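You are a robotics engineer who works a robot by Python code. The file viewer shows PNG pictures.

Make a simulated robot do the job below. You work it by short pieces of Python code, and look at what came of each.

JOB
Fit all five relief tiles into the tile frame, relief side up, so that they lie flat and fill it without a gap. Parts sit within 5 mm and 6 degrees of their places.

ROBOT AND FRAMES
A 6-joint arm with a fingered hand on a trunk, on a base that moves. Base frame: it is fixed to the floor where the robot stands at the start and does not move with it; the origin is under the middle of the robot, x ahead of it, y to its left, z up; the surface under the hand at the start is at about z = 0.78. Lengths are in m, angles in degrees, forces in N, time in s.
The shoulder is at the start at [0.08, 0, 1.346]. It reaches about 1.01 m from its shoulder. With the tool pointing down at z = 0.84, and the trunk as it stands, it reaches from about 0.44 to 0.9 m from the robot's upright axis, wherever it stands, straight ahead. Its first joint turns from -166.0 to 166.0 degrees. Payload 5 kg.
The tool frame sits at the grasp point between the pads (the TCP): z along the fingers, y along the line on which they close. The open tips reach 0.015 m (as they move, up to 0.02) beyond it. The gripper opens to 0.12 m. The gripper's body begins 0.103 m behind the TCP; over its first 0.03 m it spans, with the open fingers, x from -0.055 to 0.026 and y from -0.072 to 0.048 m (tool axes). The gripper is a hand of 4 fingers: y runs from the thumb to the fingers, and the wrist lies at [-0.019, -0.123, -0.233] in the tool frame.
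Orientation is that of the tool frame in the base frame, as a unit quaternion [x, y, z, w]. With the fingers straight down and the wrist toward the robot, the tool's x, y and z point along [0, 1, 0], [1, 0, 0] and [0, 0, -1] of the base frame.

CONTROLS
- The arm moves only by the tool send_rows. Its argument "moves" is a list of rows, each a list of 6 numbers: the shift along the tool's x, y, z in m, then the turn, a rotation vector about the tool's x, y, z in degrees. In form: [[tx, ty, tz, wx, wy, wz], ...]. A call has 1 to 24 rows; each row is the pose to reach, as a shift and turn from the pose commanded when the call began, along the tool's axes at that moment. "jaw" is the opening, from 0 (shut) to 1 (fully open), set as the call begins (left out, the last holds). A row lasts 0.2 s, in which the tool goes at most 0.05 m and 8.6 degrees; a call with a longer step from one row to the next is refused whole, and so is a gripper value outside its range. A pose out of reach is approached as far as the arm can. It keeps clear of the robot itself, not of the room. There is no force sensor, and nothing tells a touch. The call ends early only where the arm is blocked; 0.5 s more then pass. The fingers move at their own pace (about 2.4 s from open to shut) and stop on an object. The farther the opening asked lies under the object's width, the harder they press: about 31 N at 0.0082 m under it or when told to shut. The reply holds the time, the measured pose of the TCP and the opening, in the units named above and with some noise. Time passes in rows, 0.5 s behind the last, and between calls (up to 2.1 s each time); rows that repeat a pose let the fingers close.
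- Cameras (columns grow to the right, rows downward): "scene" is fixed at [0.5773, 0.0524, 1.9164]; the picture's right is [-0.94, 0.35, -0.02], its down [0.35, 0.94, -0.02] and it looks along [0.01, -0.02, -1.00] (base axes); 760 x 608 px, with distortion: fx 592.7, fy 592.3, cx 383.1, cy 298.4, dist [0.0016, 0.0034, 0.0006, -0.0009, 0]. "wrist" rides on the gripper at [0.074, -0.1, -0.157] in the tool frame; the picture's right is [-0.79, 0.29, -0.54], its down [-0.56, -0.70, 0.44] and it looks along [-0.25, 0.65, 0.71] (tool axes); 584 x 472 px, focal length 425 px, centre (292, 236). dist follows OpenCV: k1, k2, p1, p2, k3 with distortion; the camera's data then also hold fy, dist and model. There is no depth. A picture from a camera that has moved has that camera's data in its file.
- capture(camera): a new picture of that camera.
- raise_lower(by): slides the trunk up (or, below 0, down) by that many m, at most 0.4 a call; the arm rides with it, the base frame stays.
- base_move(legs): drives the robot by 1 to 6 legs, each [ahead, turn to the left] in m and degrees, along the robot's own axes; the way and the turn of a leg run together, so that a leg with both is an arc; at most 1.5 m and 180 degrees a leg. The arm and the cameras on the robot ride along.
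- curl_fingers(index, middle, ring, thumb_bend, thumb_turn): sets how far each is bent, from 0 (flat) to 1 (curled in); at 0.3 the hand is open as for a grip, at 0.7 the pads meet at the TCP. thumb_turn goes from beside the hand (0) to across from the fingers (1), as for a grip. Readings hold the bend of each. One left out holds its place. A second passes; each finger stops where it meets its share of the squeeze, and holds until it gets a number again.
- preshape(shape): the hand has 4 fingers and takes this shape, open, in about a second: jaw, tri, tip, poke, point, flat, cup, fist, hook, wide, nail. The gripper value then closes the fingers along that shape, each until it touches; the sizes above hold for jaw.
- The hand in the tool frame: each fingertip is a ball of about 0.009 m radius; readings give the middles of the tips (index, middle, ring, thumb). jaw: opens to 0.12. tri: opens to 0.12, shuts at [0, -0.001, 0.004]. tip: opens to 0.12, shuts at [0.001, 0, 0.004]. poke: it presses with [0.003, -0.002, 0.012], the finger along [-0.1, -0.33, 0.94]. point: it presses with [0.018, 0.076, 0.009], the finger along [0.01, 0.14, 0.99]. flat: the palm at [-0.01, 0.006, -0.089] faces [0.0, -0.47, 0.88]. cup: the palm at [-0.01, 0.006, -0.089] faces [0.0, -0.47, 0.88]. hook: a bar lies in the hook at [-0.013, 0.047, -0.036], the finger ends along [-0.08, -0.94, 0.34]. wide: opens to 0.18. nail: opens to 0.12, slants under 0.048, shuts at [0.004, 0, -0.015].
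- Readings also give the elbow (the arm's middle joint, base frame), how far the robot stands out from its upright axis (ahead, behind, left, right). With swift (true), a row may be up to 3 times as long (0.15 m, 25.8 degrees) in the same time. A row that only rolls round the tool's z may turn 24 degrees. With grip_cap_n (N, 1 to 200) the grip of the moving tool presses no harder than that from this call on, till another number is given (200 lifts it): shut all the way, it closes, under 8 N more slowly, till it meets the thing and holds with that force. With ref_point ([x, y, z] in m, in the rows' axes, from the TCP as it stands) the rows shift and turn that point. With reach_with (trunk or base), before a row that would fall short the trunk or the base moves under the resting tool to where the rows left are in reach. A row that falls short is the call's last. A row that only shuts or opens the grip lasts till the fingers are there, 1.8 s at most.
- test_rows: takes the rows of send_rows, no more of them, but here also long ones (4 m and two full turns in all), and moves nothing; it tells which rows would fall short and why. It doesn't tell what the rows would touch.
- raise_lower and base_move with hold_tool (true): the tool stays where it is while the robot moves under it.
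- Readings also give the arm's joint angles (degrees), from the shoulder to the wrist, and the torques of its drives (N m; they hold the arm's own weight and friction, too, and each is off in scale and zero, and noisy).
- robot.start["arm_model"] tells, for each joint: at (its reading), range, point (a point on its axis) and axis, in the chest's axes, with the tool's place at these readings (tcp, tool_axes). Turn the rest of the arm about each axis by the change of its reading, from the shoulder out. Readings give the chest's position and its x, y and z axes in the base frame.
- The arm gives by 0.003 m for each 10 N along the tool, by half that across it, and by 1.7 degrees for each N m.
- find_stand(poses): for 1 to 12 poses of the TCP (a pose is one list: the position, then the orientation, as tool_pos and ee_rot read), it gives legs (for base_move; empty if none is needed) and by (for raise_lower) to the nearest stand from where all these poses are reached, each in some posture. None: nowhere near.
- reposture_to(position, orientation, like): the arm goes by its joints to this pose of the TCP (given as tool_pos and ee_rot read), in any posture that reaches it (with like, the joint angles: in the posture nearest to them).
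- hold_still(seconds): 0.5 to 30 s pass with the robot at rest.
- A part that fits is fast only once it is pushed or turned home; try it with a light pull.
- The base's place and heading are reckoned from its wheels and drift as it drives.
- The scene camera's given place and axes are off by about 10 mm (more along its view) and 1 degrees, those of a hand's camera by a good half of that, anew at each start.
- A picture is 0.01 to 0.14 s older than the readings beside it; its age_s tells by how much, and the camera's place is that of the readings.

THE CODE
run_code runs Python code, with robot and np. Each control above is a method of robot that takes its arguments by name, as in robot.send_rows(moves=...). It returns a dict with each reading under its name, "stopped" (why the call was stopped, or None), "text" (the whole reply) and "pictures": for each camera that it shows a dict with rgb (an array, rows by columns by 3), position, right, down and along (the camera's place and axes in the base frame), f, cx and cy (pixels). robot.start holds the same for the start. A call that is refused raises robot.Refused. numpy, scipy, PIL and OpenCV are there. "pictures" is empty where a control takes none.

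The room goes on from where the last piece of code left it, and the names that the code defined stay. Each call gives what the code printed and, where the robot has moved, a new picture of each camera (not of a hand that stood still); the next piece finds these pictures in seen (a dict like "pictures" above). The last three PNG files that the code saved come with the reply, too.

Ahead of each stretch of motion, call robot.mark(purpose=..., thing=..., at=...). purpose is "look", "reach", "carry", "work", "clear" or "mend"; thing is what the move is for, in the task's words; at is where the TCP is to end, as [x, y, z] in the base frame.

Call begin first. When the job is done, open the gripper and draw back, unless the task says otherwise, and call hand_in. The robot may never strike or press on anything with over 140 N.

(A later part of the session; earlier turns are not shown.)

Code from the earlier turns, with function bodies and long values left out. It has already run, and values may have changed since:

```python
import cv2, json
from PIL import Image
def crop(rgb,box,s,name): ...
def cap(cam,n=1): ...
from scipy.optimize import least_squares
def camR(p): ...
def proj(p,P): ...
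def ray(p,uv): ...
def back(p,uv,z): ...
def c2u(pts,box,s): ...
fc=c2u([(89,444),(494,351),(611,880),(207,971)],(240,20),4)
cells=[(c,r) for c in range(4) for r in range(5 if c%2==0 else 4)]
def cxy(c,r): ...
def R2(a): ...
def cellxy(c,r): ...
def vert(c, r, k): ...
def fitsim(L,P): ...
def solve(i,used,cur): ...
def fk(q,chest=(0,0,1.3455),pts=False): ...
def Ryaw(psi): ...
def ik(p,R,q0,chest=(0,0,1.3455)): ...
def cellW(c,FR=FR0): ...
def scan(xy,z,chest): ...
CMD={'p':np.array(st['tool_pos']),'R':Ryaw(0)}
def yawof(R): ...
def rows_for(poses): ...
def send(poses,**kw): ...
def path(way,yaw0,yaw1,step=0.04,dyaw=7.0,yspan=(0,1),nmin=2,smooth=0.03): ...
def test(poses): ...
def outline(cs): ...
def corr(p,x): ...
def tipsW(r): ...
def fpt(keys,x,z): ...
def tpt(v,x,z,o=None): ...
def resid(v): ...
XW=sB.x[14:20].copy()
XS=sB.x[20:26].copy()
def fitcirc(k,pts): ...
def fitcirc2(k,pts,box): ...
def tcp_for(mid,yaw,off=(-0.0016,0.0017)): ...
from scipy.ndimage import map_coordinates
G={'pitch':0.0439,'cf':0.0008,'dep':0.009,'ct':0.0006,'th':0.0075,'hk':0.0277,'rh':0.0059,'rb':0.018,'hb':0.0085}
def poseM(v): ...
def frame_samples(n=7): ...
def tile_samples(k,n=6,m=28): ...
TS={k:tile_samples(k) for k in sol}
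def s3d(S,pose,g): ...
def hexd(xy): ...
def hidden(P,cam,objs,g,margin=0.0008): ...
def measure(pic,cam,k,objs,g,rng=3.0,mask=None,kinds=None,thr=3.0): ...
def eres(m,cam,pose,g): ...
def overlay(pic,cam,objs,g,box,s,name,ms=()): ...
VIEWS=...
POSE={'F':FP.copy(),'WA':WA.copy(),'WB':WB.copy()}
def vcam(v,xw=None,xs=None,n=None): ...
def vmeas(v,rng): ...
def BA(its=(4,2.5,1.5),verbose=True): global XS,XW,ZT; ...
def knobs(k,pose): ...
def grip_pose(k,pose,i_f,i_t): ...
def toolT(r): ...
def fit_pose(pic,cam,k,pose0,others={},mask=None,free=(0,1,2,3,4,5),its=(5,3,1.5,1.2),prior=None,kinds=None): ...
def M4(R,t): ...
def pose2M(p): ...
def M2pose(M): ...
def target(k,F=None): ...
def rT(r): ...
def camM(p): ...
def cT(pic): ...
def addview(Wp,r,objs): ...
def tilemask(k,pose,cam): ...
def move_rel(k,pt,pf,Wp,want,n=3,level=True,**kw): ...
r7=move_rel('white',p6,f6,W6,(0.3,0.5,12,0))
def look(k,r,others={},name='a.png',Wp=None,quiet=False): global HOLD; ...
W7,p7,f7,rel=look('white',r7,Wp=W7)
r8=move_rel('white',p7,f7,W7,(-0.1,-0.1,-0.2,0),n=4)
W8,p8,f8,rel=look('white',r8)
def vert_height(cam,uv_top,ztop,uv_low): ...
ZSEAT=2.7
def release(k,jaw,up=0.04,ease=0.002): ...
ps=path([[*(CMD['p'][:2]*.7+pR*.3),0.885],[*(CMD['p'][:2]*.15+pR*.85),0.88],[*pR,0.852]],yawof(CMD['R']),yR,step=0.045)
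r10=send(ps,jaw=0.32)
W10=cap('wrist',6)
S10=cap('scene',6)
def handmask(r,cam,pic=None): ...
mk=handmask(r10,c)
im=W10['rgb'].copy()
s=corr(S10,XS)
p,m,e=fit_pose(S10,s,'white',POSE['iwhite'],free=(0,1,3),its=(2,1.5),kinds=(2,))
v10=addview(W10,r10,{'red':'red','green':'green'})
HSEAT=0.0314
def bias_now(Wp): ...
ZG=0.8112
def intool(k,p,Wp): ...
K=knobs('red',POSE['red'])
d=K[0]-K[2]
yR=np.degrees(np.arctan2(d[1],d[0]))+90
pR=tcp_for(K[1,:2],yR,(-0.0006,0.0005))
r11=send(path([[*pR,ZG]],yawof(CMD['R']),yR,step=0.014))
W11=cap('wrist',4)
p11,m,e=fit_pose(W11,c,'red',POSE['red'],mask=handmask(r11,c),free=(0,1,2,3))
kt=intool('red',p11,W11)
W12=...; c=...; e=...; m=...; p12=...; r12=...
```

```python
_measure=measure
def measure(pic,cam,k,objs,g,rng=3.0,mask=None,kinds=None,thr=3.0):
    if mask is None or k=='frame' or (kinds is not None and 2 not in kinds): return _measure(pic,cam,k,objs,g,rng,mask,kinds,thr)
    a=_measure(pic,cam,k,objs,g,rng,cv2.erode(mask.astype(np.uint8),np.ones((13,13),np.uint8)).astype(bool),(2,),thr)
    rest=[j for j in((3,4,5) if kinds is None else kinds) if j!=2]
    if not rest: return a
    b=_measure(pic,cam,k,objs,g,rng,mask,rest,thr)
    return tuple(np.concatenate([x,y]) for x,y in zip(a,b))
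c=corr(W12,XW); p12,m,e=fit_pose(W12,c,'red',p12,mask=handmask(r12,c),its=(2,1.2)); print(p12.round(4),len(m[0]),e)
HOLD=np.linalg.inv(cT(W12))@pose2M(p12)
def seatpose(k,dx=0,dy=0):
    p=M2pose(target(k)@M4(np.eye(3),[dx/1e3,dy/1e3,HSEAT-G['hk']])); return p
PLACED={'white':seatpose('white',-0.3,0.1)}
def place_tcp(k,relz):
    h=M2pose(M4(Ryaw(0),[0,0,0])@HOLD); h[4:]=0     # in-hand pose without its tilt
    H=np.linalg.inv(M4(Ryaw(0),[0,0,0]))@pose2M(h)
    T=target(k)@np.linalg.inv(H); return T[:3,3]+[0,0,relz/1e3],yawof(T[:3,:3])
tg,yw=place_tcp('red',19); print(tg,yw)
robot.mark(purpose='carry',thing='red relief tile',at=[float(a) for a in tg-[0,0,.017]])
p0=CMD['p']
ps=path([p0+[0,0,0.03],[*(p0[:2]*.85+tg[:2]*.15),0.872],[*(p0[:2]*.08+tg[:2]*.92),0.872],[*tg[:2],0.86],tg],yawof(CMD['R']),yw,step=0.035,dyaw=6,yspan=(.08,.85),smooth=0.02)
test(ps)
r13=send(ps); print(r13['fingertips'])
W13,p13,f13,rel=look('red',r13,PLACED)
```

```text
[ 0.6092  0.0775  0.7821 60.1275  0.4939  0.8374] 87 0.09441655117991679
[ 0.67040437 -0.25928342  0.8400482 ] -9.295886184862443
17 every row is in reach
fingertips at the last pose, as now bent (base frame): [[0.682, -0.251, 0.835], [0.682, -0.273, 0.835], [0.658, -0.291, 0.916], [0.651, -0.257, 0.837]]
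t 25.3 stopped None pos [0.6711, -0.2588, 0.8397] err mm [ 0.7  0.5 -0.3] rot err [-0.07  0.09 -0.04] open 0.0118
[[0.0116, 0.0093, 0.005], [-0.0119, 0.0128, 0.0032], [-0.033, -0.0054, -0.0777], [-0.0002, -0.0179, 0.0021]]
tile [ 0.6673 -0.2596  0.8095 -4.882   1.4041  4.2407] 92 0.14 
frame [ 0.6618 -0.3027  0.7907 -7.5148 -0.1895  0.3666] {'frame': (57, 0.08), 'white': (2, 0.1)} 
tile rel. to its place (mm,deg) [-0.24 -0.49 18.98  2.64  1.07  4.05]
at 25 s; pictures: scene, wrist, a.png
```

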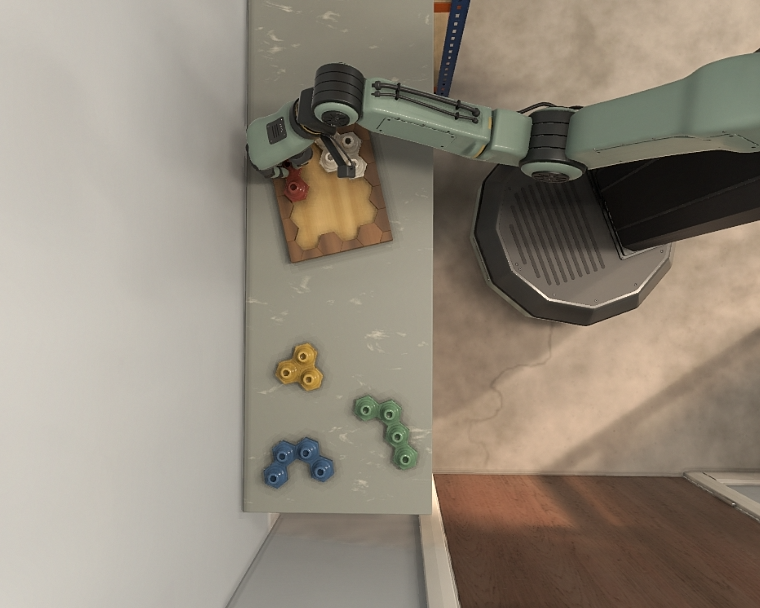

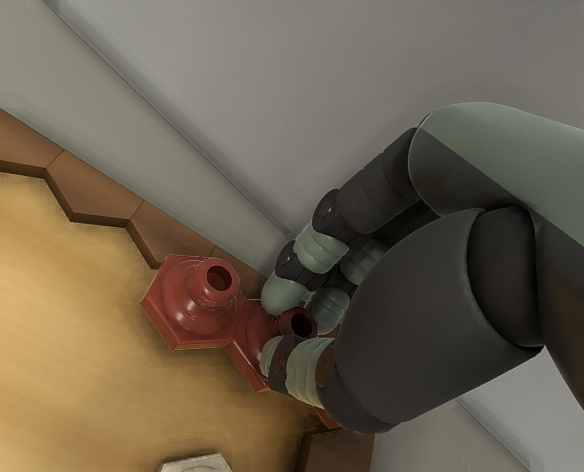

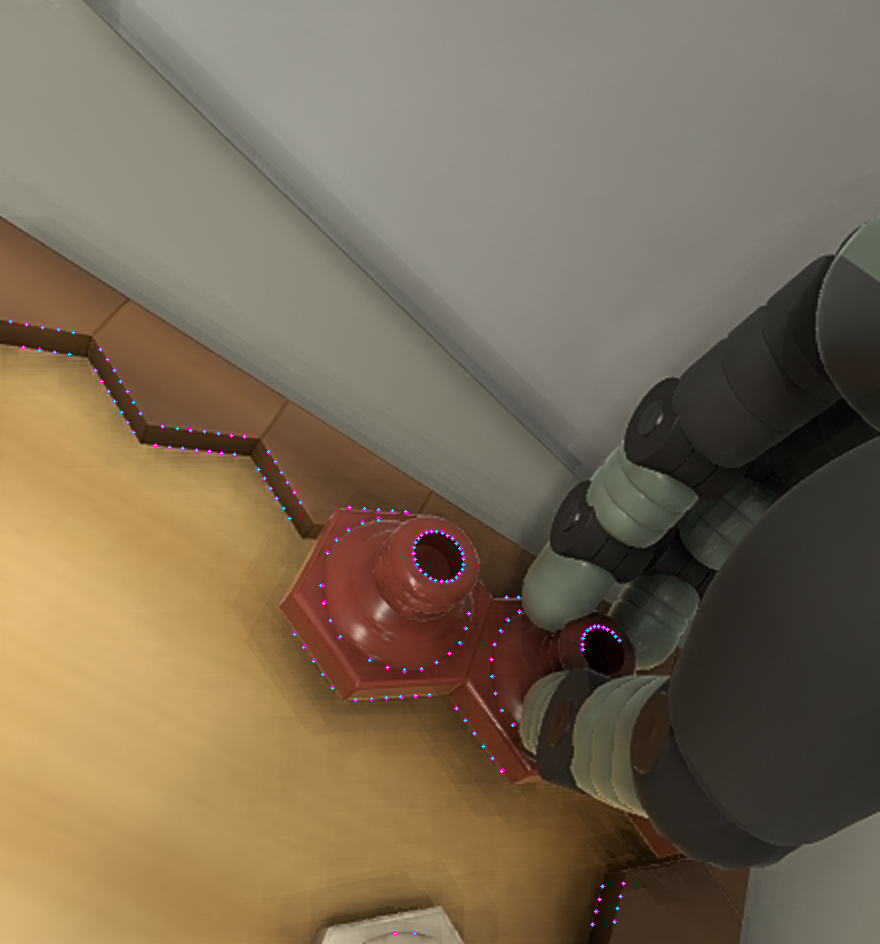

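```python
def look(k,r,others={},name='a.png',Wp=None,box=(0,0,440,472),s=2):
    global HOLD
    Wp=cap('wrist',6) if Wp is None else Wp
    c=corr(Wp,XW); mk=handmask(r,c)
    p0=M2pose(cT(Wp)@HOLD); F0=POSE['F'].copy(); pf=F0.copy()
    pt,mt,et=fit_pose(Wp,c,k,p0,others={**others,'frame':F0},mask=mk,its=(5,3,2,1.5,1.2))
    mk2=mk|cv2.dilate(tilemask(k,pt,c),np.ones((7,7),np.uint8)).astype(bool)
    rels={j:np.linalg.inv(pose2M(F0))@pose2M(p) for j,p in others.items()}
    def allp(pf): return {'frame':pf,**{j:M2pose(pose2M(pf)@M) for j,M in rels.items()}}
    for rng in(5,3,1.5,1.2):
        o=allp(pf); ms={j:measure(Wp,c,j,{**o,k:pt},G,rng,mk2,kinds=None if j=='frame' else(2,3)) for j in o}
        def f(x):
            o=allp(x); e=np.concatenate([eres(m,c,o[j],G)*(1 if j=='frame' else .5) for j,m in ms.items()])/(0.3*max(1,rng/2))
            return np.r_[np.sign(e)*np.sqrt(np.log1p(e*e))*.6,(x-F0)/np.array([.001,.001,.001,.1,.1,.1])]
        pf=least_squares(f,pf,x_scale=[.001,.001,.001,1,1,1]).x
    o=allp(pf)
    HOLD=np.linalg.inv(cT(Wp))@pose2M(pt)
    rel=M2pose(np.linalg.inv(target(k,pf))@pose2M(pt))
    print('tile',pt.round(4),len(mt[0]),round(et,2),'\nframe',pf.round(4),{j:(len(m[0]),round(float(np.median(np.abs(eres(m,c,o[j],G)))),2)) for j,m in ms.items() if len(m[0])},'\ntile rel. to its place (mm,deg)',(rel*[1e3,1e3,1e3,1,1,1]).round(2),'seat',round((HSEAT-G['hk'])*1e3,2))
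    overlay(Wp,c,{k:pt,**o},G,box,s,name,[(k,mt)]+list(ms.items()))
    return Wp,pt,pf,rel
W13,p13,f13,rel=look('red',r13,PLACED,Wp=W13,name='b.png',box=(100,200,380,472),s=4)
r14=move_rel('red',p13,f13,W13,(-0.4,0.7,14.5,0),n=4)
W14,p14,f14,rel=look('red',r14,PLACED); print(r14['fingertips'])
```

```text
tile [ 0.6673 -0.2596  0.8095 -4.8791  1.4048  4.2508] 92 0.14 
frame [ 0.6616 -0.3028  0.7906 -7.4441 -0.0396  0.0187] {'frame': (58, 0.1)} 
tile rel. to its place (mm,deg) [ 0.03 -0.32 18.92  2.57  0.88  4.38] seat 2.25
move [-2.4   1.73 -4.27] [-1.54 -4.2  -2.56]
t 26.1 stopped None pos [0.6692, -0.258, 0.8371] err mm [ 1.2 -0.5  1.3] rot err [-0.01  0.01 -0.25] open 0.0115
tile [ 0.6674 -0.2597  0.8068 -7.808  -0.2266 -0.2053] 92 0.15 
frame [ 0.6626 -0.3037  0.7914 -7.5191  0.0156  0.0102] {'frame': (57, 0.13)} 
tile rel. to its place (mm,deg) [-1.03  0.28 15.39 -0.29 -0.21 -0.25] seat 2.25
[[0.0116, 0.0093, 0.005], [-0.0119, 0.0128, 0.0032], [-0.033, -0.0054, -0.0777], [-0.0002, -0.0179, 0.0021]]
at 26 s; pictures: scene, wrist, b.png, a.png
```

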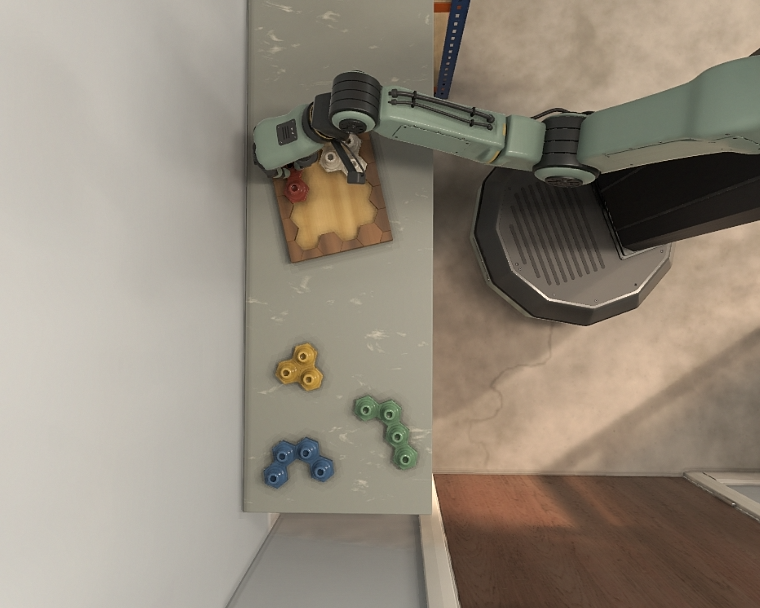

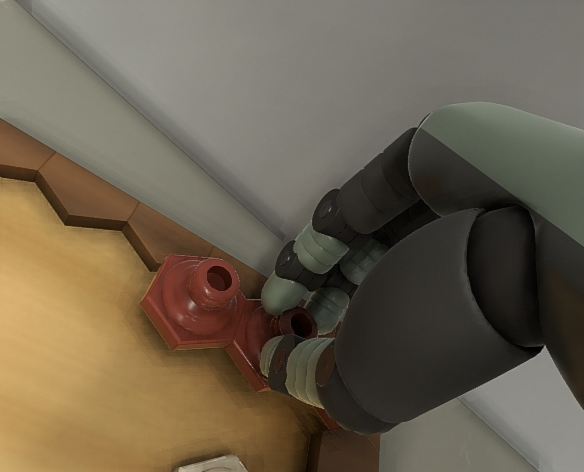

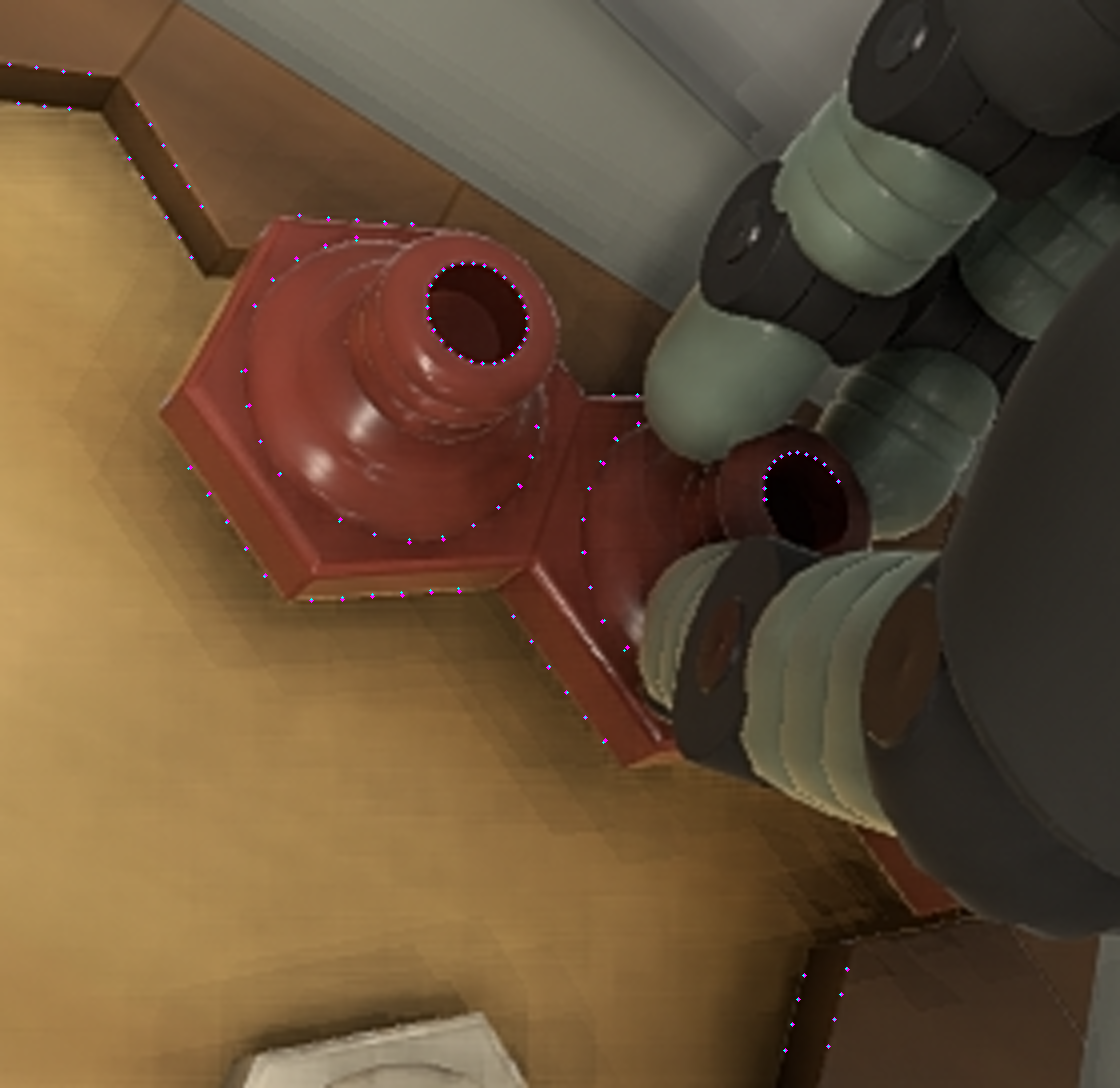

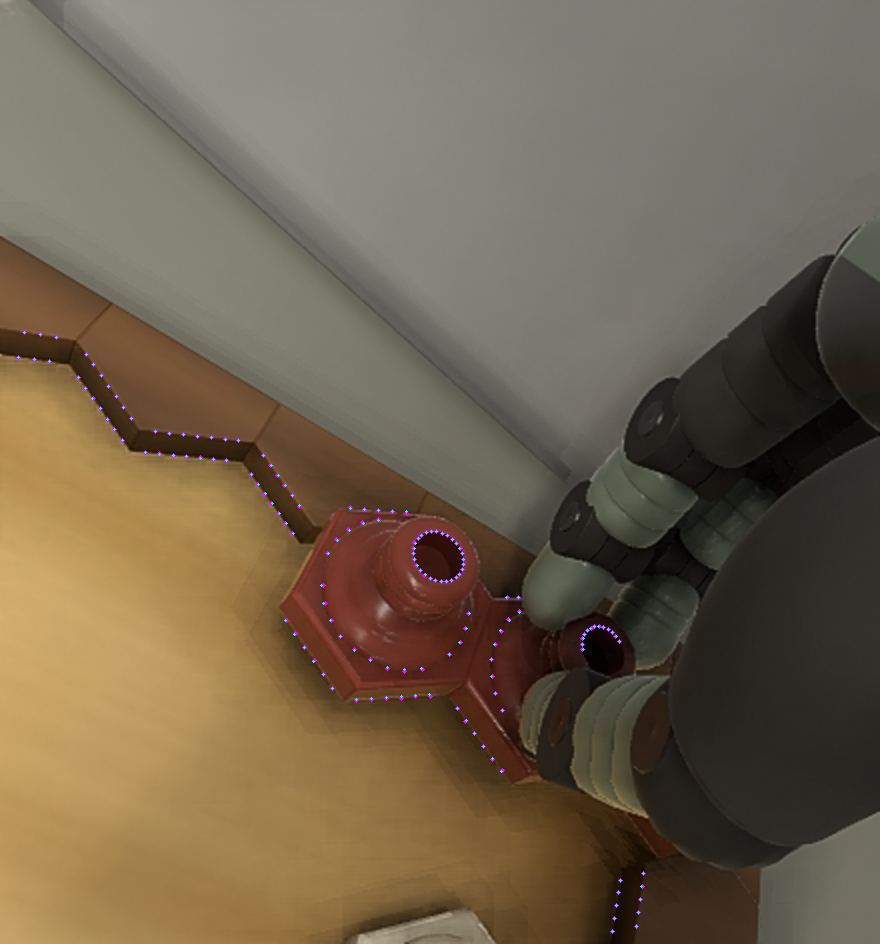

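```python
ZSEAT=(HSEAT-G['hk'])*1e3
r15=move_rel('red',p14,f14,W14,(-0.3,0.4,6.5,0),n=3)
W15,p15,f15,rel=look('red',r15,PLACED,name='b.png')
if rel[2]<0.008 and np.abs(rel[4:]).max()<1.5:
    r16=move_rel('red',p15,f15,W15,(0.35,-0.25,ZSEAT-0.6,0),n=2)
    W16,p16,f16,rel=look('red',r16,PLACED); print(r16['fingertips'],r16['joint torques'],r15['joint torques'])
```

```text
move [ 0.85 -0.09 -8.89] [0.24 0.22 0.29]
t 27.0 stopped None pos [0.6678, -0.258, 0.8262] err mm [-1.  -0.4 -0.7] rot err [-0.25 -0.04 -0.06] open 0.0115
tile [ 0.6674 -0.2599  0.797  -7.5461 -0.6944 -0.7301] 88 0.12 
frame [ 0.6616 -0.3034  0.7915 -7.449  -0.0227  0.0315] {'frame': (57, 0.1), 'white': (2, 0.2)} 
tile rel. to its place (mm,deg) [ 0.16 -0.05  5.49 -0.1  -0.57 -0.84] seat 2.25
move [ 0.56 -0.57 -3.83] [0.67 0.76 0.1 ]
t 27.9 stopped None pos [0.6691, -0.2589, 0.8231] err mm [-0.3 -0.7  0. ] rot err [-0.06 -0.23 -0.04] open 0.0114
tile [ 0.6678 -0.2591  0.7941 -7.2551  0.6547 -0.9654] 88 0.12 
frame [ 6.6190e-01 -3.0240e-01  7.9070e-01 -7.4778e+00 -6.4000e-03  2.2900e-02] {'frame': (53, 0.12), 'white': (2, 0.22)} 
tile rel. to its place (mm,deg) [ 0.26 -0.24  3.38  0.22  0.78 -0.89] seat 2.25
[[0.0116, 0.0093, 0.005], [-0.0119, 0.0128, 0.0032], [-0.033, -0.0054, -0.0777], [-0.0002, -0.0179, 0.0021]] [1.03, 20.03, -0.28, 8.02, 0.14, 1.67, -0.09] [0.79, 20.68, 0.08, 8.4, 0.3, 1.94, -0.18]
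at 28 s; pictures: scene, wrist, b.png, a.png
```

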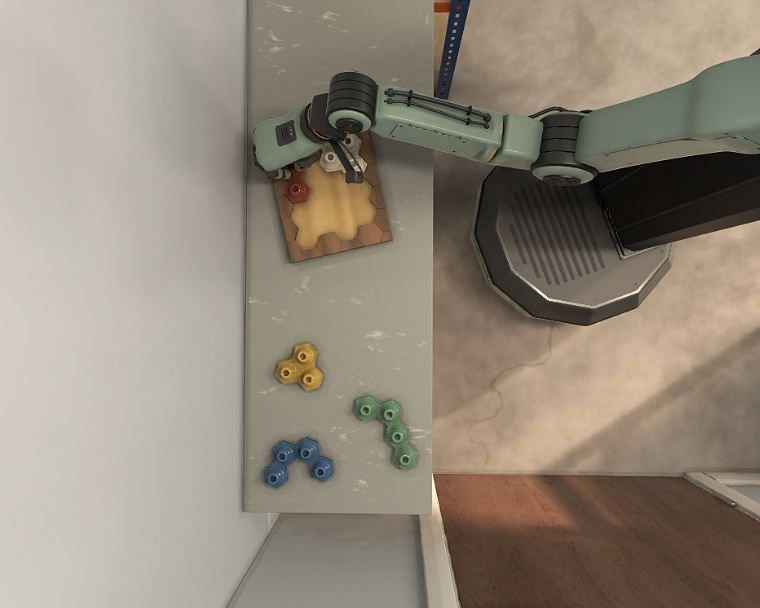

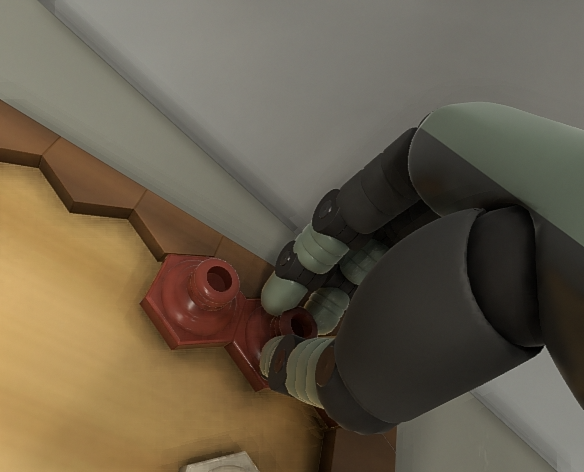

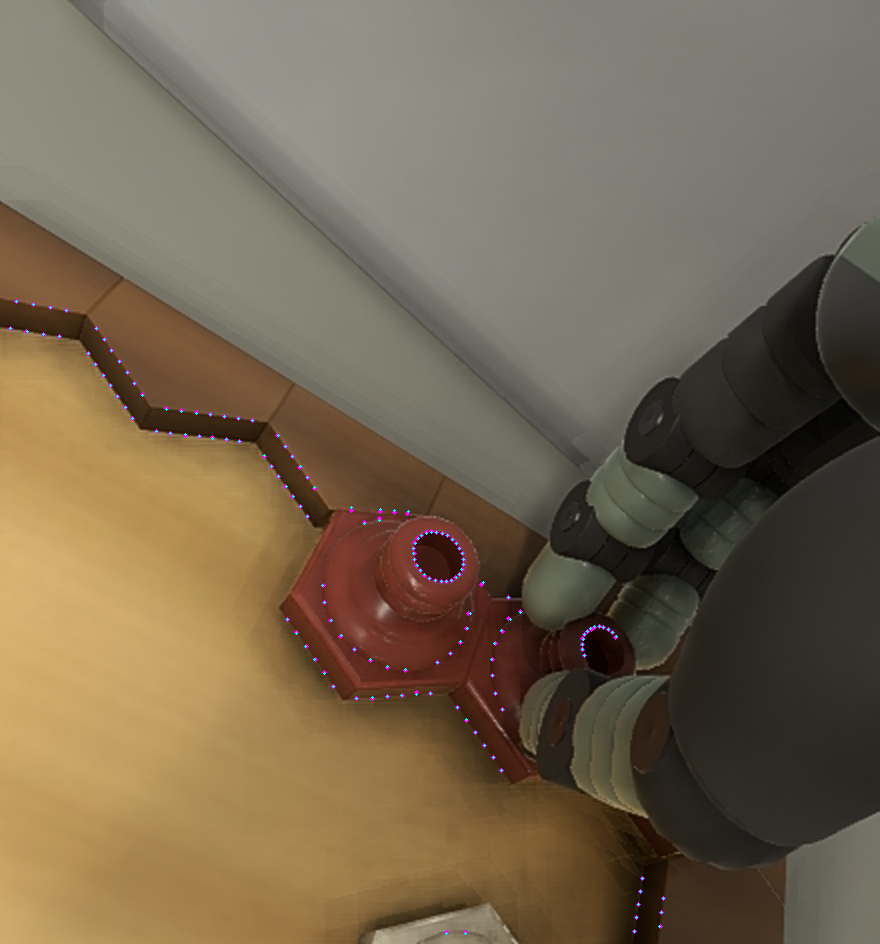

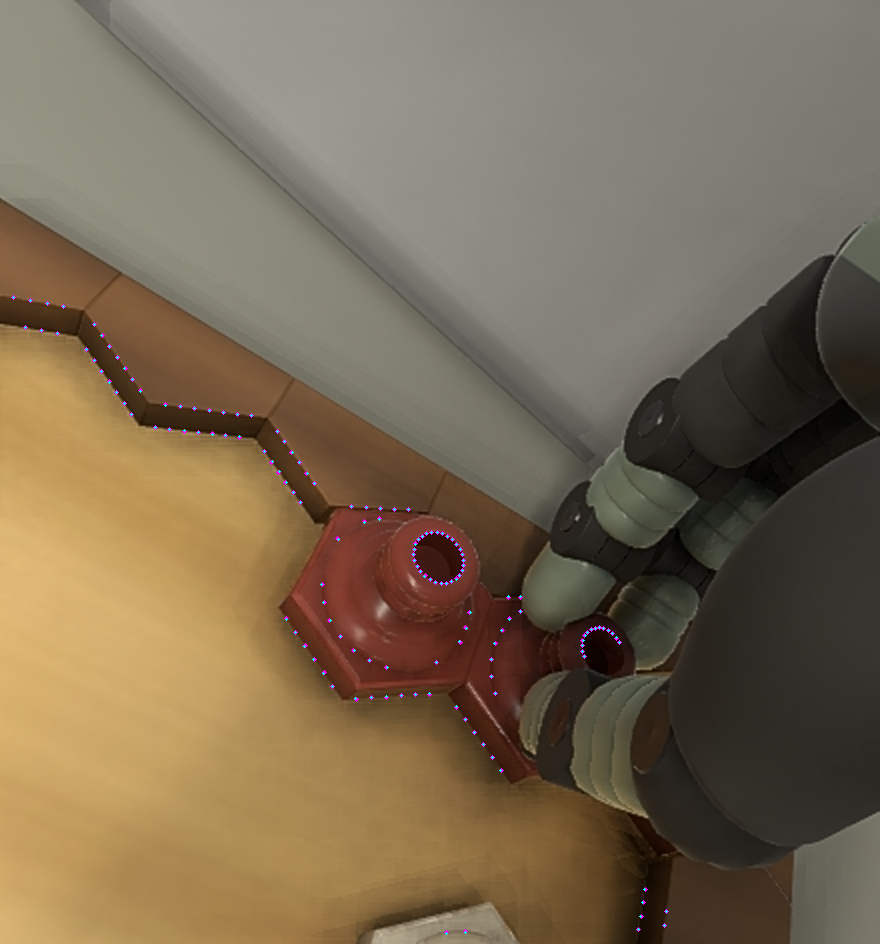

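```python
r17=release('red',0.27,ease=0.0)
W17=cap('wrist',4); c=corr(W17,XW)
HOLD=np.linalg.inv(cT(W17))@pose2M(seatpose('red',.26,-.24))
_,p17,f17,rel=look('red',r17,PLACED,Wp=W17,name='b.png')
PLACED['red']=seatpose('red',rel[0]*1e3,rel[1]*1e3)
pY,yY=grip_pose('yellow',POSE['yellow'],1,0); print(pY,yY)
# knob order of the yellow model follows knob_px
print(knobs('yellow',POSE['yellow']))
robot.mark(purpose='reach',thing='yellow relief tile',at=[*map(float,pY),0.811])
p0=CMD['p']
ps=path([[*(p0[:2]*.75+pY*.25),0.88],[*(p0[:2]*.15+pY*.85),0.878],[*pY,0.855]],yawof(CMD['R']),yY,step=0.045)
test(ps)
r18=send(ps,jaw=0.66); print(r18['fingertips'])
W18=cap('wrist',6); S18=cap('scene',6)
crop(S18['rgb'],(250,95,405,275),5,'a.png')
```

```text
t 30.6 stopped None pos [0.6692, -0.2606, 0.8618] err mm [-0.2 -2.4 -1.3] rot err [-0.13 -0.14 -0.04] open 0.0345
tile [ 0.6672 -0.2603  0.7936 -7.6517 -0.1714  0.055 ] 126 0.14 
frame [ 0.6615 -0.303   0.791  -7.4543 -0.0193  0.0131] {'frame': (51, 0.12)} 
tile rel. to its place (mm,deg) [ 0.17 -0.84  2.62 -0.2  -0.16  0.02] seat 2.25
[0.78670532 0.08743058] 23.867180620067845
[[0.76783054 0.07875131 0.81166199]
 [0.80801763 0.09653224 0.81166199]
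 [0.77252535 0.12244482 0.81166199]]
10 every row is in reach
fingertips at the last pose, as now bent (base frame): [[0.805, 0.107, 0.85], [0.814, 0.087, 0.851], [0.792, 0.053, 0.92], [0.763, 0.076, 0.852]]
t 33.1 stopped None pos [0.7857, 0.0887, 0.8555] err mm [-1.   1.3  0.5] rot err [-0.1   0.06 -0.04] open 0.0766
[[0.0109, 0.0478, 0.0048], [-0.0112, 0.0478, 0.0043], [-0.0336, -0.0091, -0.0651], [0.0001, -0.05, 0.0025]]
at 33 s; pictures: scene, wrist, b.png, a.png
```

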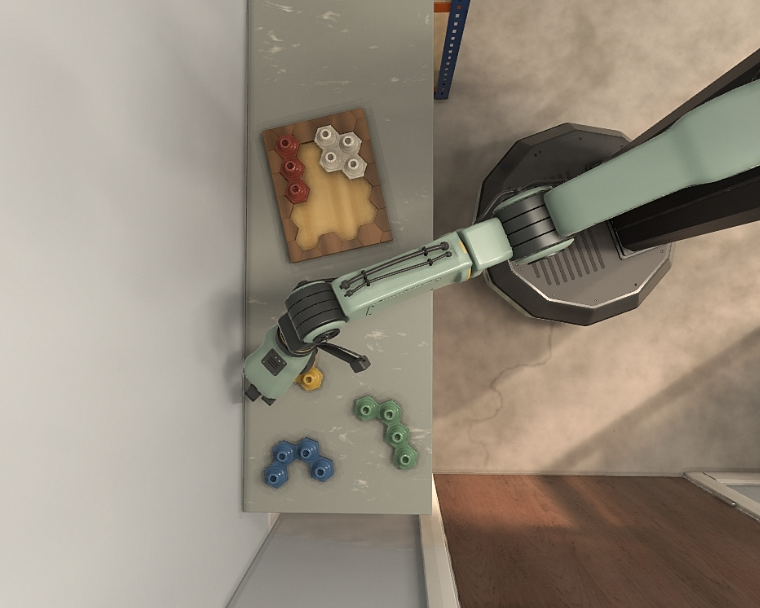

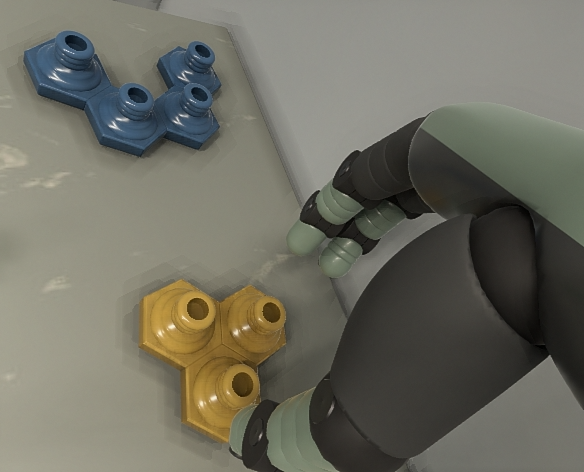

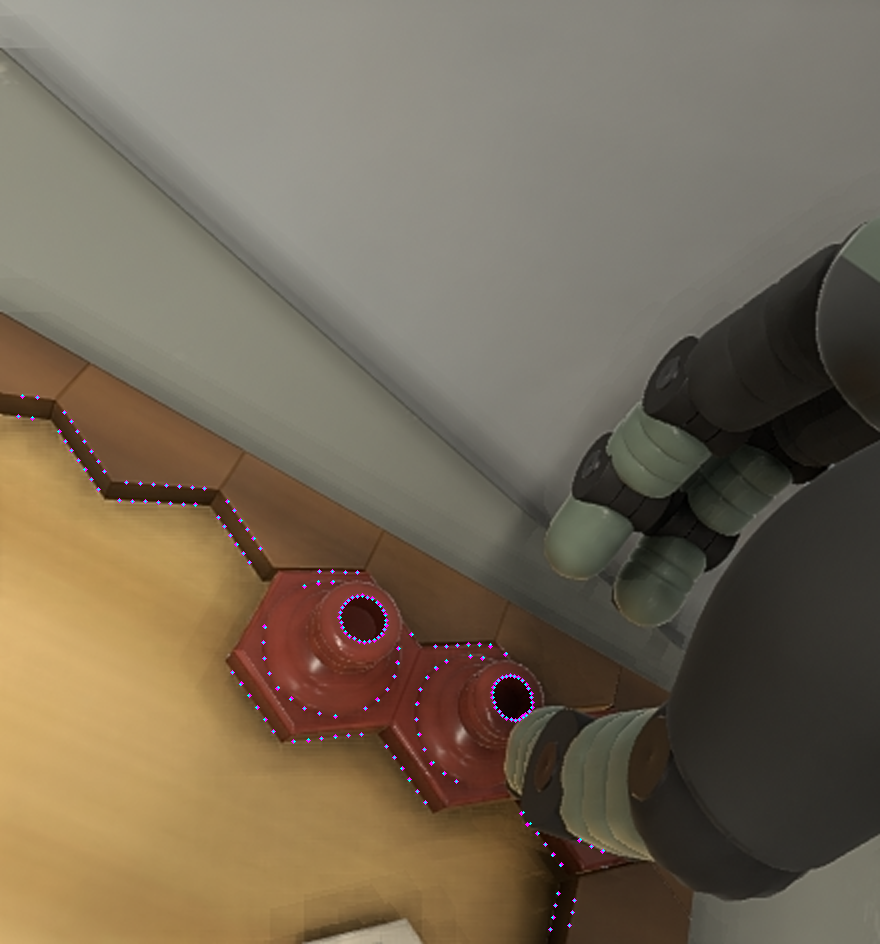

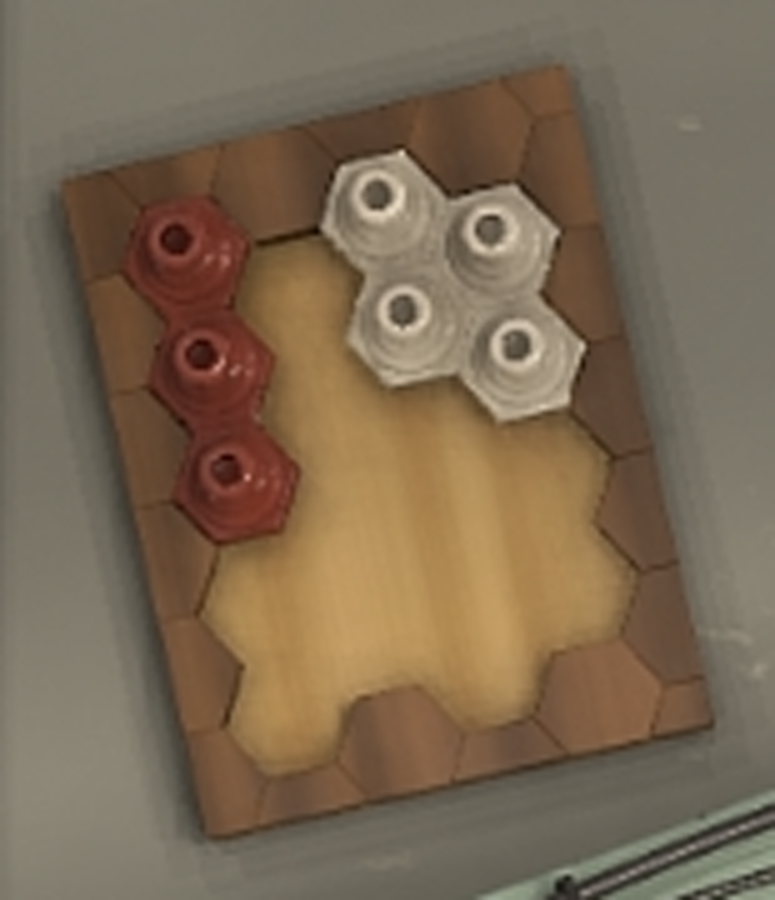

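```python
c=corr(W18,XW); mk=handmask(r18,c)
for k in('yellow','blue'):
    p,m,e=fit_pose(W18,c,k,POSE[k],mask=mk,free=(0,1,3),its=(6,4,2,1.2)); print(k,p.round(4),(p-POSE[k]).round(4),len(m[0]),e); POSE[k]=p
v18=addview(W18,r18,{'yellow':'yellow','blue':'blue'})
BA((2,1.5))
def grab(k,i_f,i_t,jaw,zg=0.8108):
    global HOLD
    pY,yY=grip_pose(k,POSE[k],i_f,i_t)
    r=send(path([[*pY,zg]],yawof(CMD['R']),yY,step=0.014))
    Wp=cap('wrist',4); c=corr(Wp,XW); p,m,e=fit_pose(Wp,c,k,POSE[k],mask=handmask(r,c),free=(0,1,2,3)); kt=intool(k,p,Wp); print(kt,len(m[0]),e)
    mid=(kt[i_f]+kt[i_t])/2
    if not(e<0.3 and len(m[0])>60 and np.abs(mid-[-.3,1.2,-.8]).max()<2.8): print('NOT CLOSED'); return r,Wp,p
    r=send([(CMD['p'],CMD['R'])]*2,jaw=jaw,grip_cap_n=14); print(r['fingertips'])
    Wp=cap('wrist',4); c=corr(Wp,XW); p,m,e=fit_pose(Wp,c,k,p,mask=handmask(r,c)); print(p.round(4),intool(k,p,Wp),len(m[0]),e)
    overlay(Wp,c,{k:p},G,(60,150,380,472),3,'a.png',[(k,m)])
    HOLD=np.linalg.inv(cT(Wp))@pose2M(p)
    return r,Wp,p
r19,W19,p19=grab('yellow',1,0,0.35)
```

```text
yellow [ 0.7822  0.0973  0.7825 53.7315  0.      0.    ] [-0.0006 -0.0019  0.     -0.1356  0.      0.    ] 190 0.2173280959370535
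blue [ 0.8485  0.2587  0.7825 77.9644  0.      0.    ] [-0.0011 -0.0035  0.      0.0371  0.      0.    ] 241 0.25347897921569157
XW [-0.0011  0.0017  0.003  -0.4546 -0.1309 -0.3951] [0.0003 0.0003 0.0007 0.0471 0.0482 0.0522]
XS [-0.0027  0.005   0.0083  0.2744  0.1413 -0.1909]
{'pitch': 43.85, 'cf': 0.56, 'dep': 9.66, 'ct': 0.85, 'th': 8.7, 'hk': 29.28, 'rh': 5.78, 'rb': 17.99, 'hb': 9.63} [0.06 0.05 0.05 0.1  0.43 0.25 0.02 0.05 0.26]
table 0.7828 0.0008
F [ 0.6616 -0.3038  0.7923 -7.5277  0.      0.    ]
WA [  0.4648  -0.4053   0.7828 -50.9422   0.       0.    ]
WB [  0.4901  -0.4562   0.7828 -52.1797   0.       0.    ]
red [ 0.6094  0.0799  0.7828 58.3987  0.      0.    ]
yellow [ 0.7823  0.0981  0.7828 53.6634  0.      0.    ]
green [   0.6642    0.26      0.7828 -180.5284    0.        0.    ]
blue [ 0.8492  0.2604  0.7828 77.9205  0.      0.    ]
{'red': (77, 0.12), 'yellow': (84, 0.23), 'green': (111, 0.2), 'blue': (112, 0.14)} [0. 0. 0. 0. 0. 0.]
{'frame': (89, 0.24), 'white': (112, 0.22)} [0. 0. 0. 0. 0. 0.]
{'frame': (10, 0.1)} [-0.02  0.28 -0.1  -0.05 -0.01 -0.02]
{'frame': (116, 0.06), 'white': (242, 0.1)} [-0.1   0.14  0.37 -0.01 -0.01  0.02]
{'frame': (75, 0.07), 'white': (153, 0.13)} [-0.01  0.92 -0.03 -0.05 -0.01  0.06]
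{'frame': (11, 0.06), 'white': (181, 0.12)} [ 0.46 -0.36  0.03  0.04  0.01 -0.04]
{'white': (84, 0.21)} [0. 0. 0. 0. 0. 0.]
{'frame': (189, 0.1)} [-0.17 -0.2   0.24  0.01  0.02 -0.03]
{'red': (124, 0.08), 'green': (216, 0.14)} [ 0.44  0.17 -0.28 -0.    0.04 -0.02]
{'frame': (164, 0.09)} [-0.02  0.77  0.34 -0.07  0.01 -0.03]
{'frame': (158, 0.09)} [ 0.01 -0.71  0.29 -0.01  0.    0.03]
{'yellow': (191, 0.1), 'blue': (244, 0.13)} [ 0.11 -0.65 -0.83  0.11  0.    0.02]
t 34.4 stopped None pos [0.7851, 0.0864, 0.8107] err mm [-1.   0.1 -0.1] rot err [-0.03  0.16  0.16] open 0.0766
[[ -0.1 -19.9  -1.1]
 [ -0.2  24.   -1.3]
 [ 37.8   2.2  -1.2]] 176 0.11958777379181246
t 35.9 stopped None pos [0.7852, 0.0844, 0.8134] err mm [-0.9 -1.9  2.6] rot err [-0.13 -0.19  0.16] open 0.0553
[[0.0115, 0.0366, 0.0052], [-0.0118, 0.0384, 0.0039], [-0.0327, -0.0079, -0.0733], [-0.0002, -0.0372, 0.0028]]
[ 0.7811  0.0962  0.7823 53.1906 -0.3463  0.2098] [[ -0.1 -21.1  -0.4]
 [ -0.5  22.7   0. ]
 [ 37.6   1.2  -0.1]] 161 0.13038771423337955
at 36 s; pictures: scene, wrist, a.png
```

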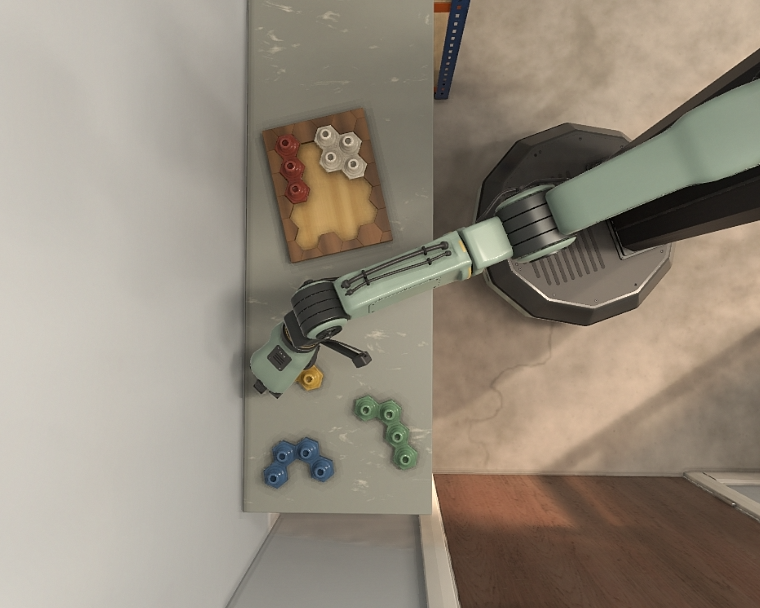

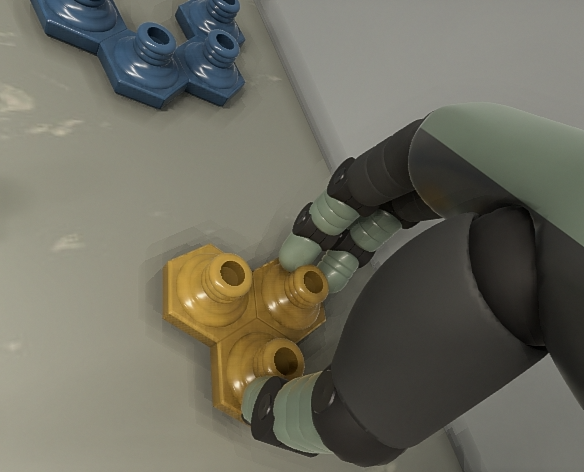

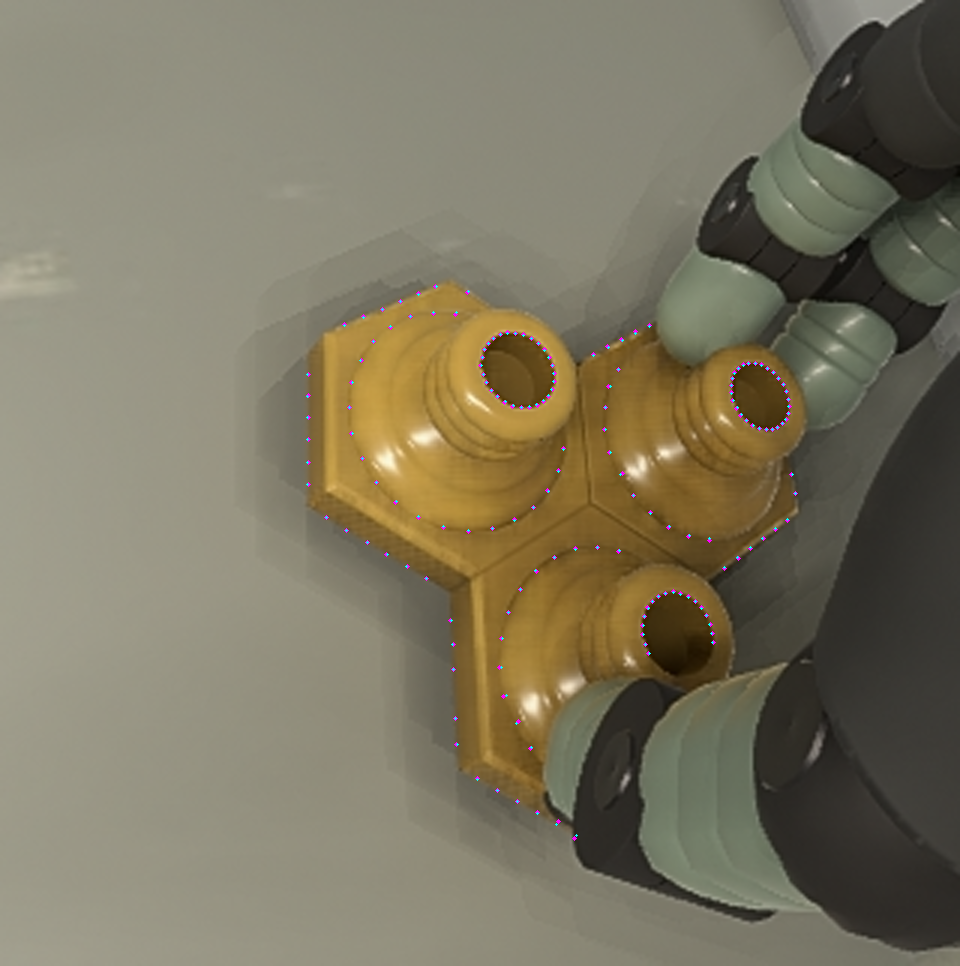

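```python
def toF(P): R,t=poseM(POSE['F']); return (P-t)@R
zt=POSE['F'][2]+G['dep']
print(toF(back(vcam(VIEWS[4]),c2u([(447,941),(808,95)],(0,0),4),zt)).round(4))
print(toF(back(vcam(VIEWS[3]),c2u([(328,1092),(686,291)],(0,0),4),zt)).round(4))
print(toF(back(vcam(VIEWS[7]),c2u([(523,121),(0,147)],(0,0),2),zt)).round(4))
print(toF(back(vcam(VIEWS[9]),c2u([(529,106),(0,125)],(0,0),2),zt)).round(4))
print(toF(back(vcam(VIEWS[10]),c2u([(539,90),(0,93)],(0,0),2),zt)).round(4))
print(toF(back(vcam(VIEWS[0]),fc,zt)).round(4))
```

```text
[[-0.1542 -0.0397  0.0097]
 [ 0.0395 -0.0395  0.0097]]
[[-0.1543 -0.0398  0.0097]
 [ 0.0397 -0.0396  0.0097]]
[[ 0.041   0.2144  0.0097]
 [-0.1406  0.2151  0.0097]]
[[ 0.0409  0.2148  0.0097]
 [-0.1421  0.2149  0.0097]]
[[ 0.0409  0.2149  0.0097]
 [-0.1421  0.2151  0.0097]]
[[ 0.0396 -0.0386  0.0097]
 [-0.156  -0.0388  0.0097]
 [-0.1547  0.2167  0.0097]
 [ 0.0392  0.2165  0.0097]]
at 36 s; pictures: none, as the robot has not moved
```

```python
def s3d(S,pose,g):
    kind=S[:,4].astype(int)
    off=np.array([g['cf'],g['cf'],g['rh'],g['rb'],-g['ct'],-g['ct'],0,0])[kind]
    z=np.array([g['dep'],0,g['hk'],g['hb'],0,g['th'],g['dep'],g['dep']])[kind]
    P=np.c_[S[:,:2]*g['pitch']+S[:,2:4]*off[:,None],z]; R,t=poseM(pose)
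    return P@R.T+t, np.c_[-S[:,3],S[:,2],0*z]@R.T, np.c_[S[:,2:4],0*z]@R.T
KW=np.array([1,1,1,.6,.4,.4,.6,.6])
ex=[]; pi_=G['pitch']; xa,xb,ya,yb=np.array([-0.1543,0.0403,-0.0396,0.2150])/pi_
for t in np.linspace(.02,.98,36): ex+=[[xa,ya+(yb-ya)*t,-1,0,6],[xb,ya+(yb-ya)*t,1,0,6]]
for t in np.linspace(.02,.98,28): ex+=[[xa+(xb-xa)*t,ya,0,-1,6],[xa+(xb-xa)*t,yb,0,1,6]]
ring=[(c,r) for c in range(-1,5) for r in range(-2,7) if(c,r) not in cells]
for i,a in enumerate(ring):
    for b in ring[i+1:]:
        n=cellxy(*b)-cellxy(*a)
        if np.linalg.norm(n)<1.01:
            for t in np.linspace(-.2,.2,5):
                p=(cellxy(*a)+cellxy(*b))/2+t*np.array([-n[1],n[0]])
                if xa+.07<p[0]<xb-.07 and ya+.07<p[1]<yb-.07: ex.append([*p,*n,7])
FS=np.vstack([frame_samples(),ex])
def _measure(pic,cam,k,objs,g,rng=3.0,mask=None,kinds=None,thr=3.0):
    S=FS if k=='frame' else TS[k]
    P,T,N=s3d(S,objs[k],g); kind=S[:,4].astype(int); uv=proj(cam,P)
    v=cam['position']-P; face=(N*v).sum(1)/np.linalg.norm(v,axis=1)
    H,Wd=pic['rgb'].shape[:2]; ok=(uv[:,0]>4)&(uv[:,0]<Wd-5)&(uv[:,1]>4)&(uv[:,1]<H-5)&(((P-cam['position'])@cam['along'])>0.05)
    scale=cam['f']/np.linalg.norm(v,axis=1); wall=np.abs(face)*g['dep']*scale
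    ok&=~((kind==1)&((face>0)|(wall<3)))&~((kind==0)&(face<0)&(wall<3))&~((kind==4)&((face<0)|(wall<3)))&~((kind==5)&(face>-0.03))&~((kind==6)&(face>0)&(wall<4))
    if kinds is not None: ok&=np.isin(kind,kinds)
    if mask is not None:
        ui=np.clip(uv.round().astype(int),0,[Wd-1,H-1]); ok&=~mask[ui[:,1],ui[:,0]]
    ii=np.where(ok)[0]
    if len(ii): ii=ii[~hidden(P[ii],cam,objs,g)]
    if len(ii)==0: return S[:0],np.zeros((0,2)),np.zeros((0,2))
    t=proj(cam,P[ii]+T[ii]*1e-4)-uv[ii]; t/=np.linalg.norm(t,axis=1)[:,None]; n=np.c_[t[:,1],-t[:,0]]
    n*=np.sign(((proj(cam,P[ii]+N[ii]*1e-4)-uv[ii])*n).sum(1))[:,None]
    im=cv2.GaussianBlur(pic['rgb'].astype(np.float32),(0,0),0.6); s=np.arange(-rng-1,rng+1.01,0.25)
    prof=0
    for dt in(-1,0,1):
        xy=uv[ii][:,None,:]+n[:,None,:]*s[None,:,None]+t[:,None,:]*dt
        prof=prof+np.stack([map_coordinates(im[...,c],[xy[...,1],xy[...,0]],order=1,mode='nearest') for c in range(3)],-1)/3
    dg=prof[:,4:]-prof[:,:-4]; sm=s[2:-2]; sc_=np.linalg.norm(dg,axis=2); L=prof.mean(2); kk=kind[ii]
    dl=dg.mean(2)
    sc_=np.where((kk==2)[:,None],np.maximum(dl,0)*1.7,sc_)
    sc_=np.where((kk==1)[:,None],np.maximum(-dl,0)*1.7,sc_)
    sc_=np.where(((kk==0)&(face[ii]<0))[:,None],np.maximum(dl,0)*1.7,sc_)
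    sc_=np.where(((kk==0)&(face[ii]>=0))[:,None],np.maximum(-dl,0)*1.7,sc_)
    val=np.zeros_like(sc_); val[:,3:-3]=(L[:,10:]+L[:,:-10])/2-L[:,5:-5]
    sc_=np.where(((kk==3)|(kk==7))[:,None],np.maximum(val,0)*2,sc_)
    j=(sc_*np.exp(-(sm/(1.5*rng))**2)).argmax(1); good=(j>1)&(j<len(sm)-2); j=np.clip(j,2,len(sm)-3); a=np.arange(len(j))
    y0,y1,y2=sc_[a,j-2],sc_[a,j],sc_[a,j+2]; den=y0-2*y1+y2; good&=(y1>thr)&(den<0)
    o=sm[j]+0.5*np.clip(0.5*(y0-y2)/np.where(den<0,den,-1),-1,1)
    return S[ii][good],(uv[ii]+n*o[:,None])[good],n[good]
for i in(3,4,7,9,10):
    v=VIEWS[i]; vmeas(v,2); m=v['m']['frame']; e=eres(m,vcam(v),POSE['F'],G)/KW[m[0][:,4].astype(int)]
    out={}
    for nm,sel in(('near',(m[0][:,4]==6)&(m[0][:,2]<-.9)),('far',(m[0][:,4]==6)&(m[0][:,2]>.9)),('right',(m[0][:,4]==6)&(m[0][:,3]<-.9)),('left',(m[0][:,4]==6)&(m[0][:,3]>.9))):
        if sel.sum(): out[nm]=(int(sel.sum()),round(float(np.median(e[sel])),2))
    sel=m[0][:,4]==7; print(i,out,'seam',sel.sum(),np.median(np.abs(e[sel])).round(2))
PLACED={'white':seatpose('white',-0.3,0.1),'red':seatpose('red',0.17,-0.8)}
tg,yw=place_tcp('yellow',19); print(tg,yw)
robot.mark(purpose='carry',thing='yellow relief tile',at=[float(a) for a in tg-[0,0,.017]])
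p0=CMD['p']
ps=path([p0+[0,0,0.03],[*(p0[:2]*.8+tg[:2]*.2),0.866],[*(p0[:2]*.1+tg[:2]*.9),0.866],[*tg[:2],0.856],tg],yawof(CMD['R']),yw,step=0.035,dyaw=6,yspan=(.08,.85),smooth=0.02)
test(ps)
r20=send(ps); print(r20['fingertips'])
W20,p20,f20,rel=look('yellow',r20,PLACED)
```

```text
3 {'near': (6, -0.9), 'far': (13, -0.07), 'right': (28, -0.08)} seam 23 0.49
4 {'near': (7, -0.68), 'far': (3, 0.1), 'right': (28, -0.09)} seam 21 0.75
7 {'near': (24, -0.51), 'far': (15, -0.2), 'left': (26, -0.13)} seam 34 0.42
9 {'near': (24, -0.67), 'far': (15, -0.22), 'left': (26, -0.12)} seam 34 0.59
10 {'near': (24, -0.6), 'far': (14, -0.25), 'left': (26, -0.0)} seam 34 0.83
[ 0.66117882 -0.15935286  0.84039297] -36.99474471596456
15 every row is in reach
fingertips at the last pose, as now bent (base frame): [[0.697, -0.172, 0.835], [0.685, -0.191, 0.836], [0.635, -0.181, 0.913], [0.631, -0.138, 0.837]]
t 39.5 stopped None pos [0.6601, -0.1609, 0.8402] err mm [-1.1 -1.5 -0.2] rot err [-0.05 -0.15  0.07] open 0.0541
[[0.0115, 0.0366, 0.0052], [-0.0105, 0.0375, 0.0055], [-0.0331, -0.0053, -0.0773], [0.0008, -0.0369, 0.0031]]
tile [ 0.6685 -0.1516  0.8103 -7.558   0.4918  0.5324] 151 0.14 
frame [ 0.6606 -0.302   0.7928 -7.4678  0.0181 -0.0309] {'frame': (44, 0.22), 'red': (16, 0.18)} 
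tile rel. to its place (mm,deg) [ 0.93 -3.24 17.44 -0.09  0.4   0.62] seat 2.12
at 39 s; pictures: scene, wrist, a.png
```

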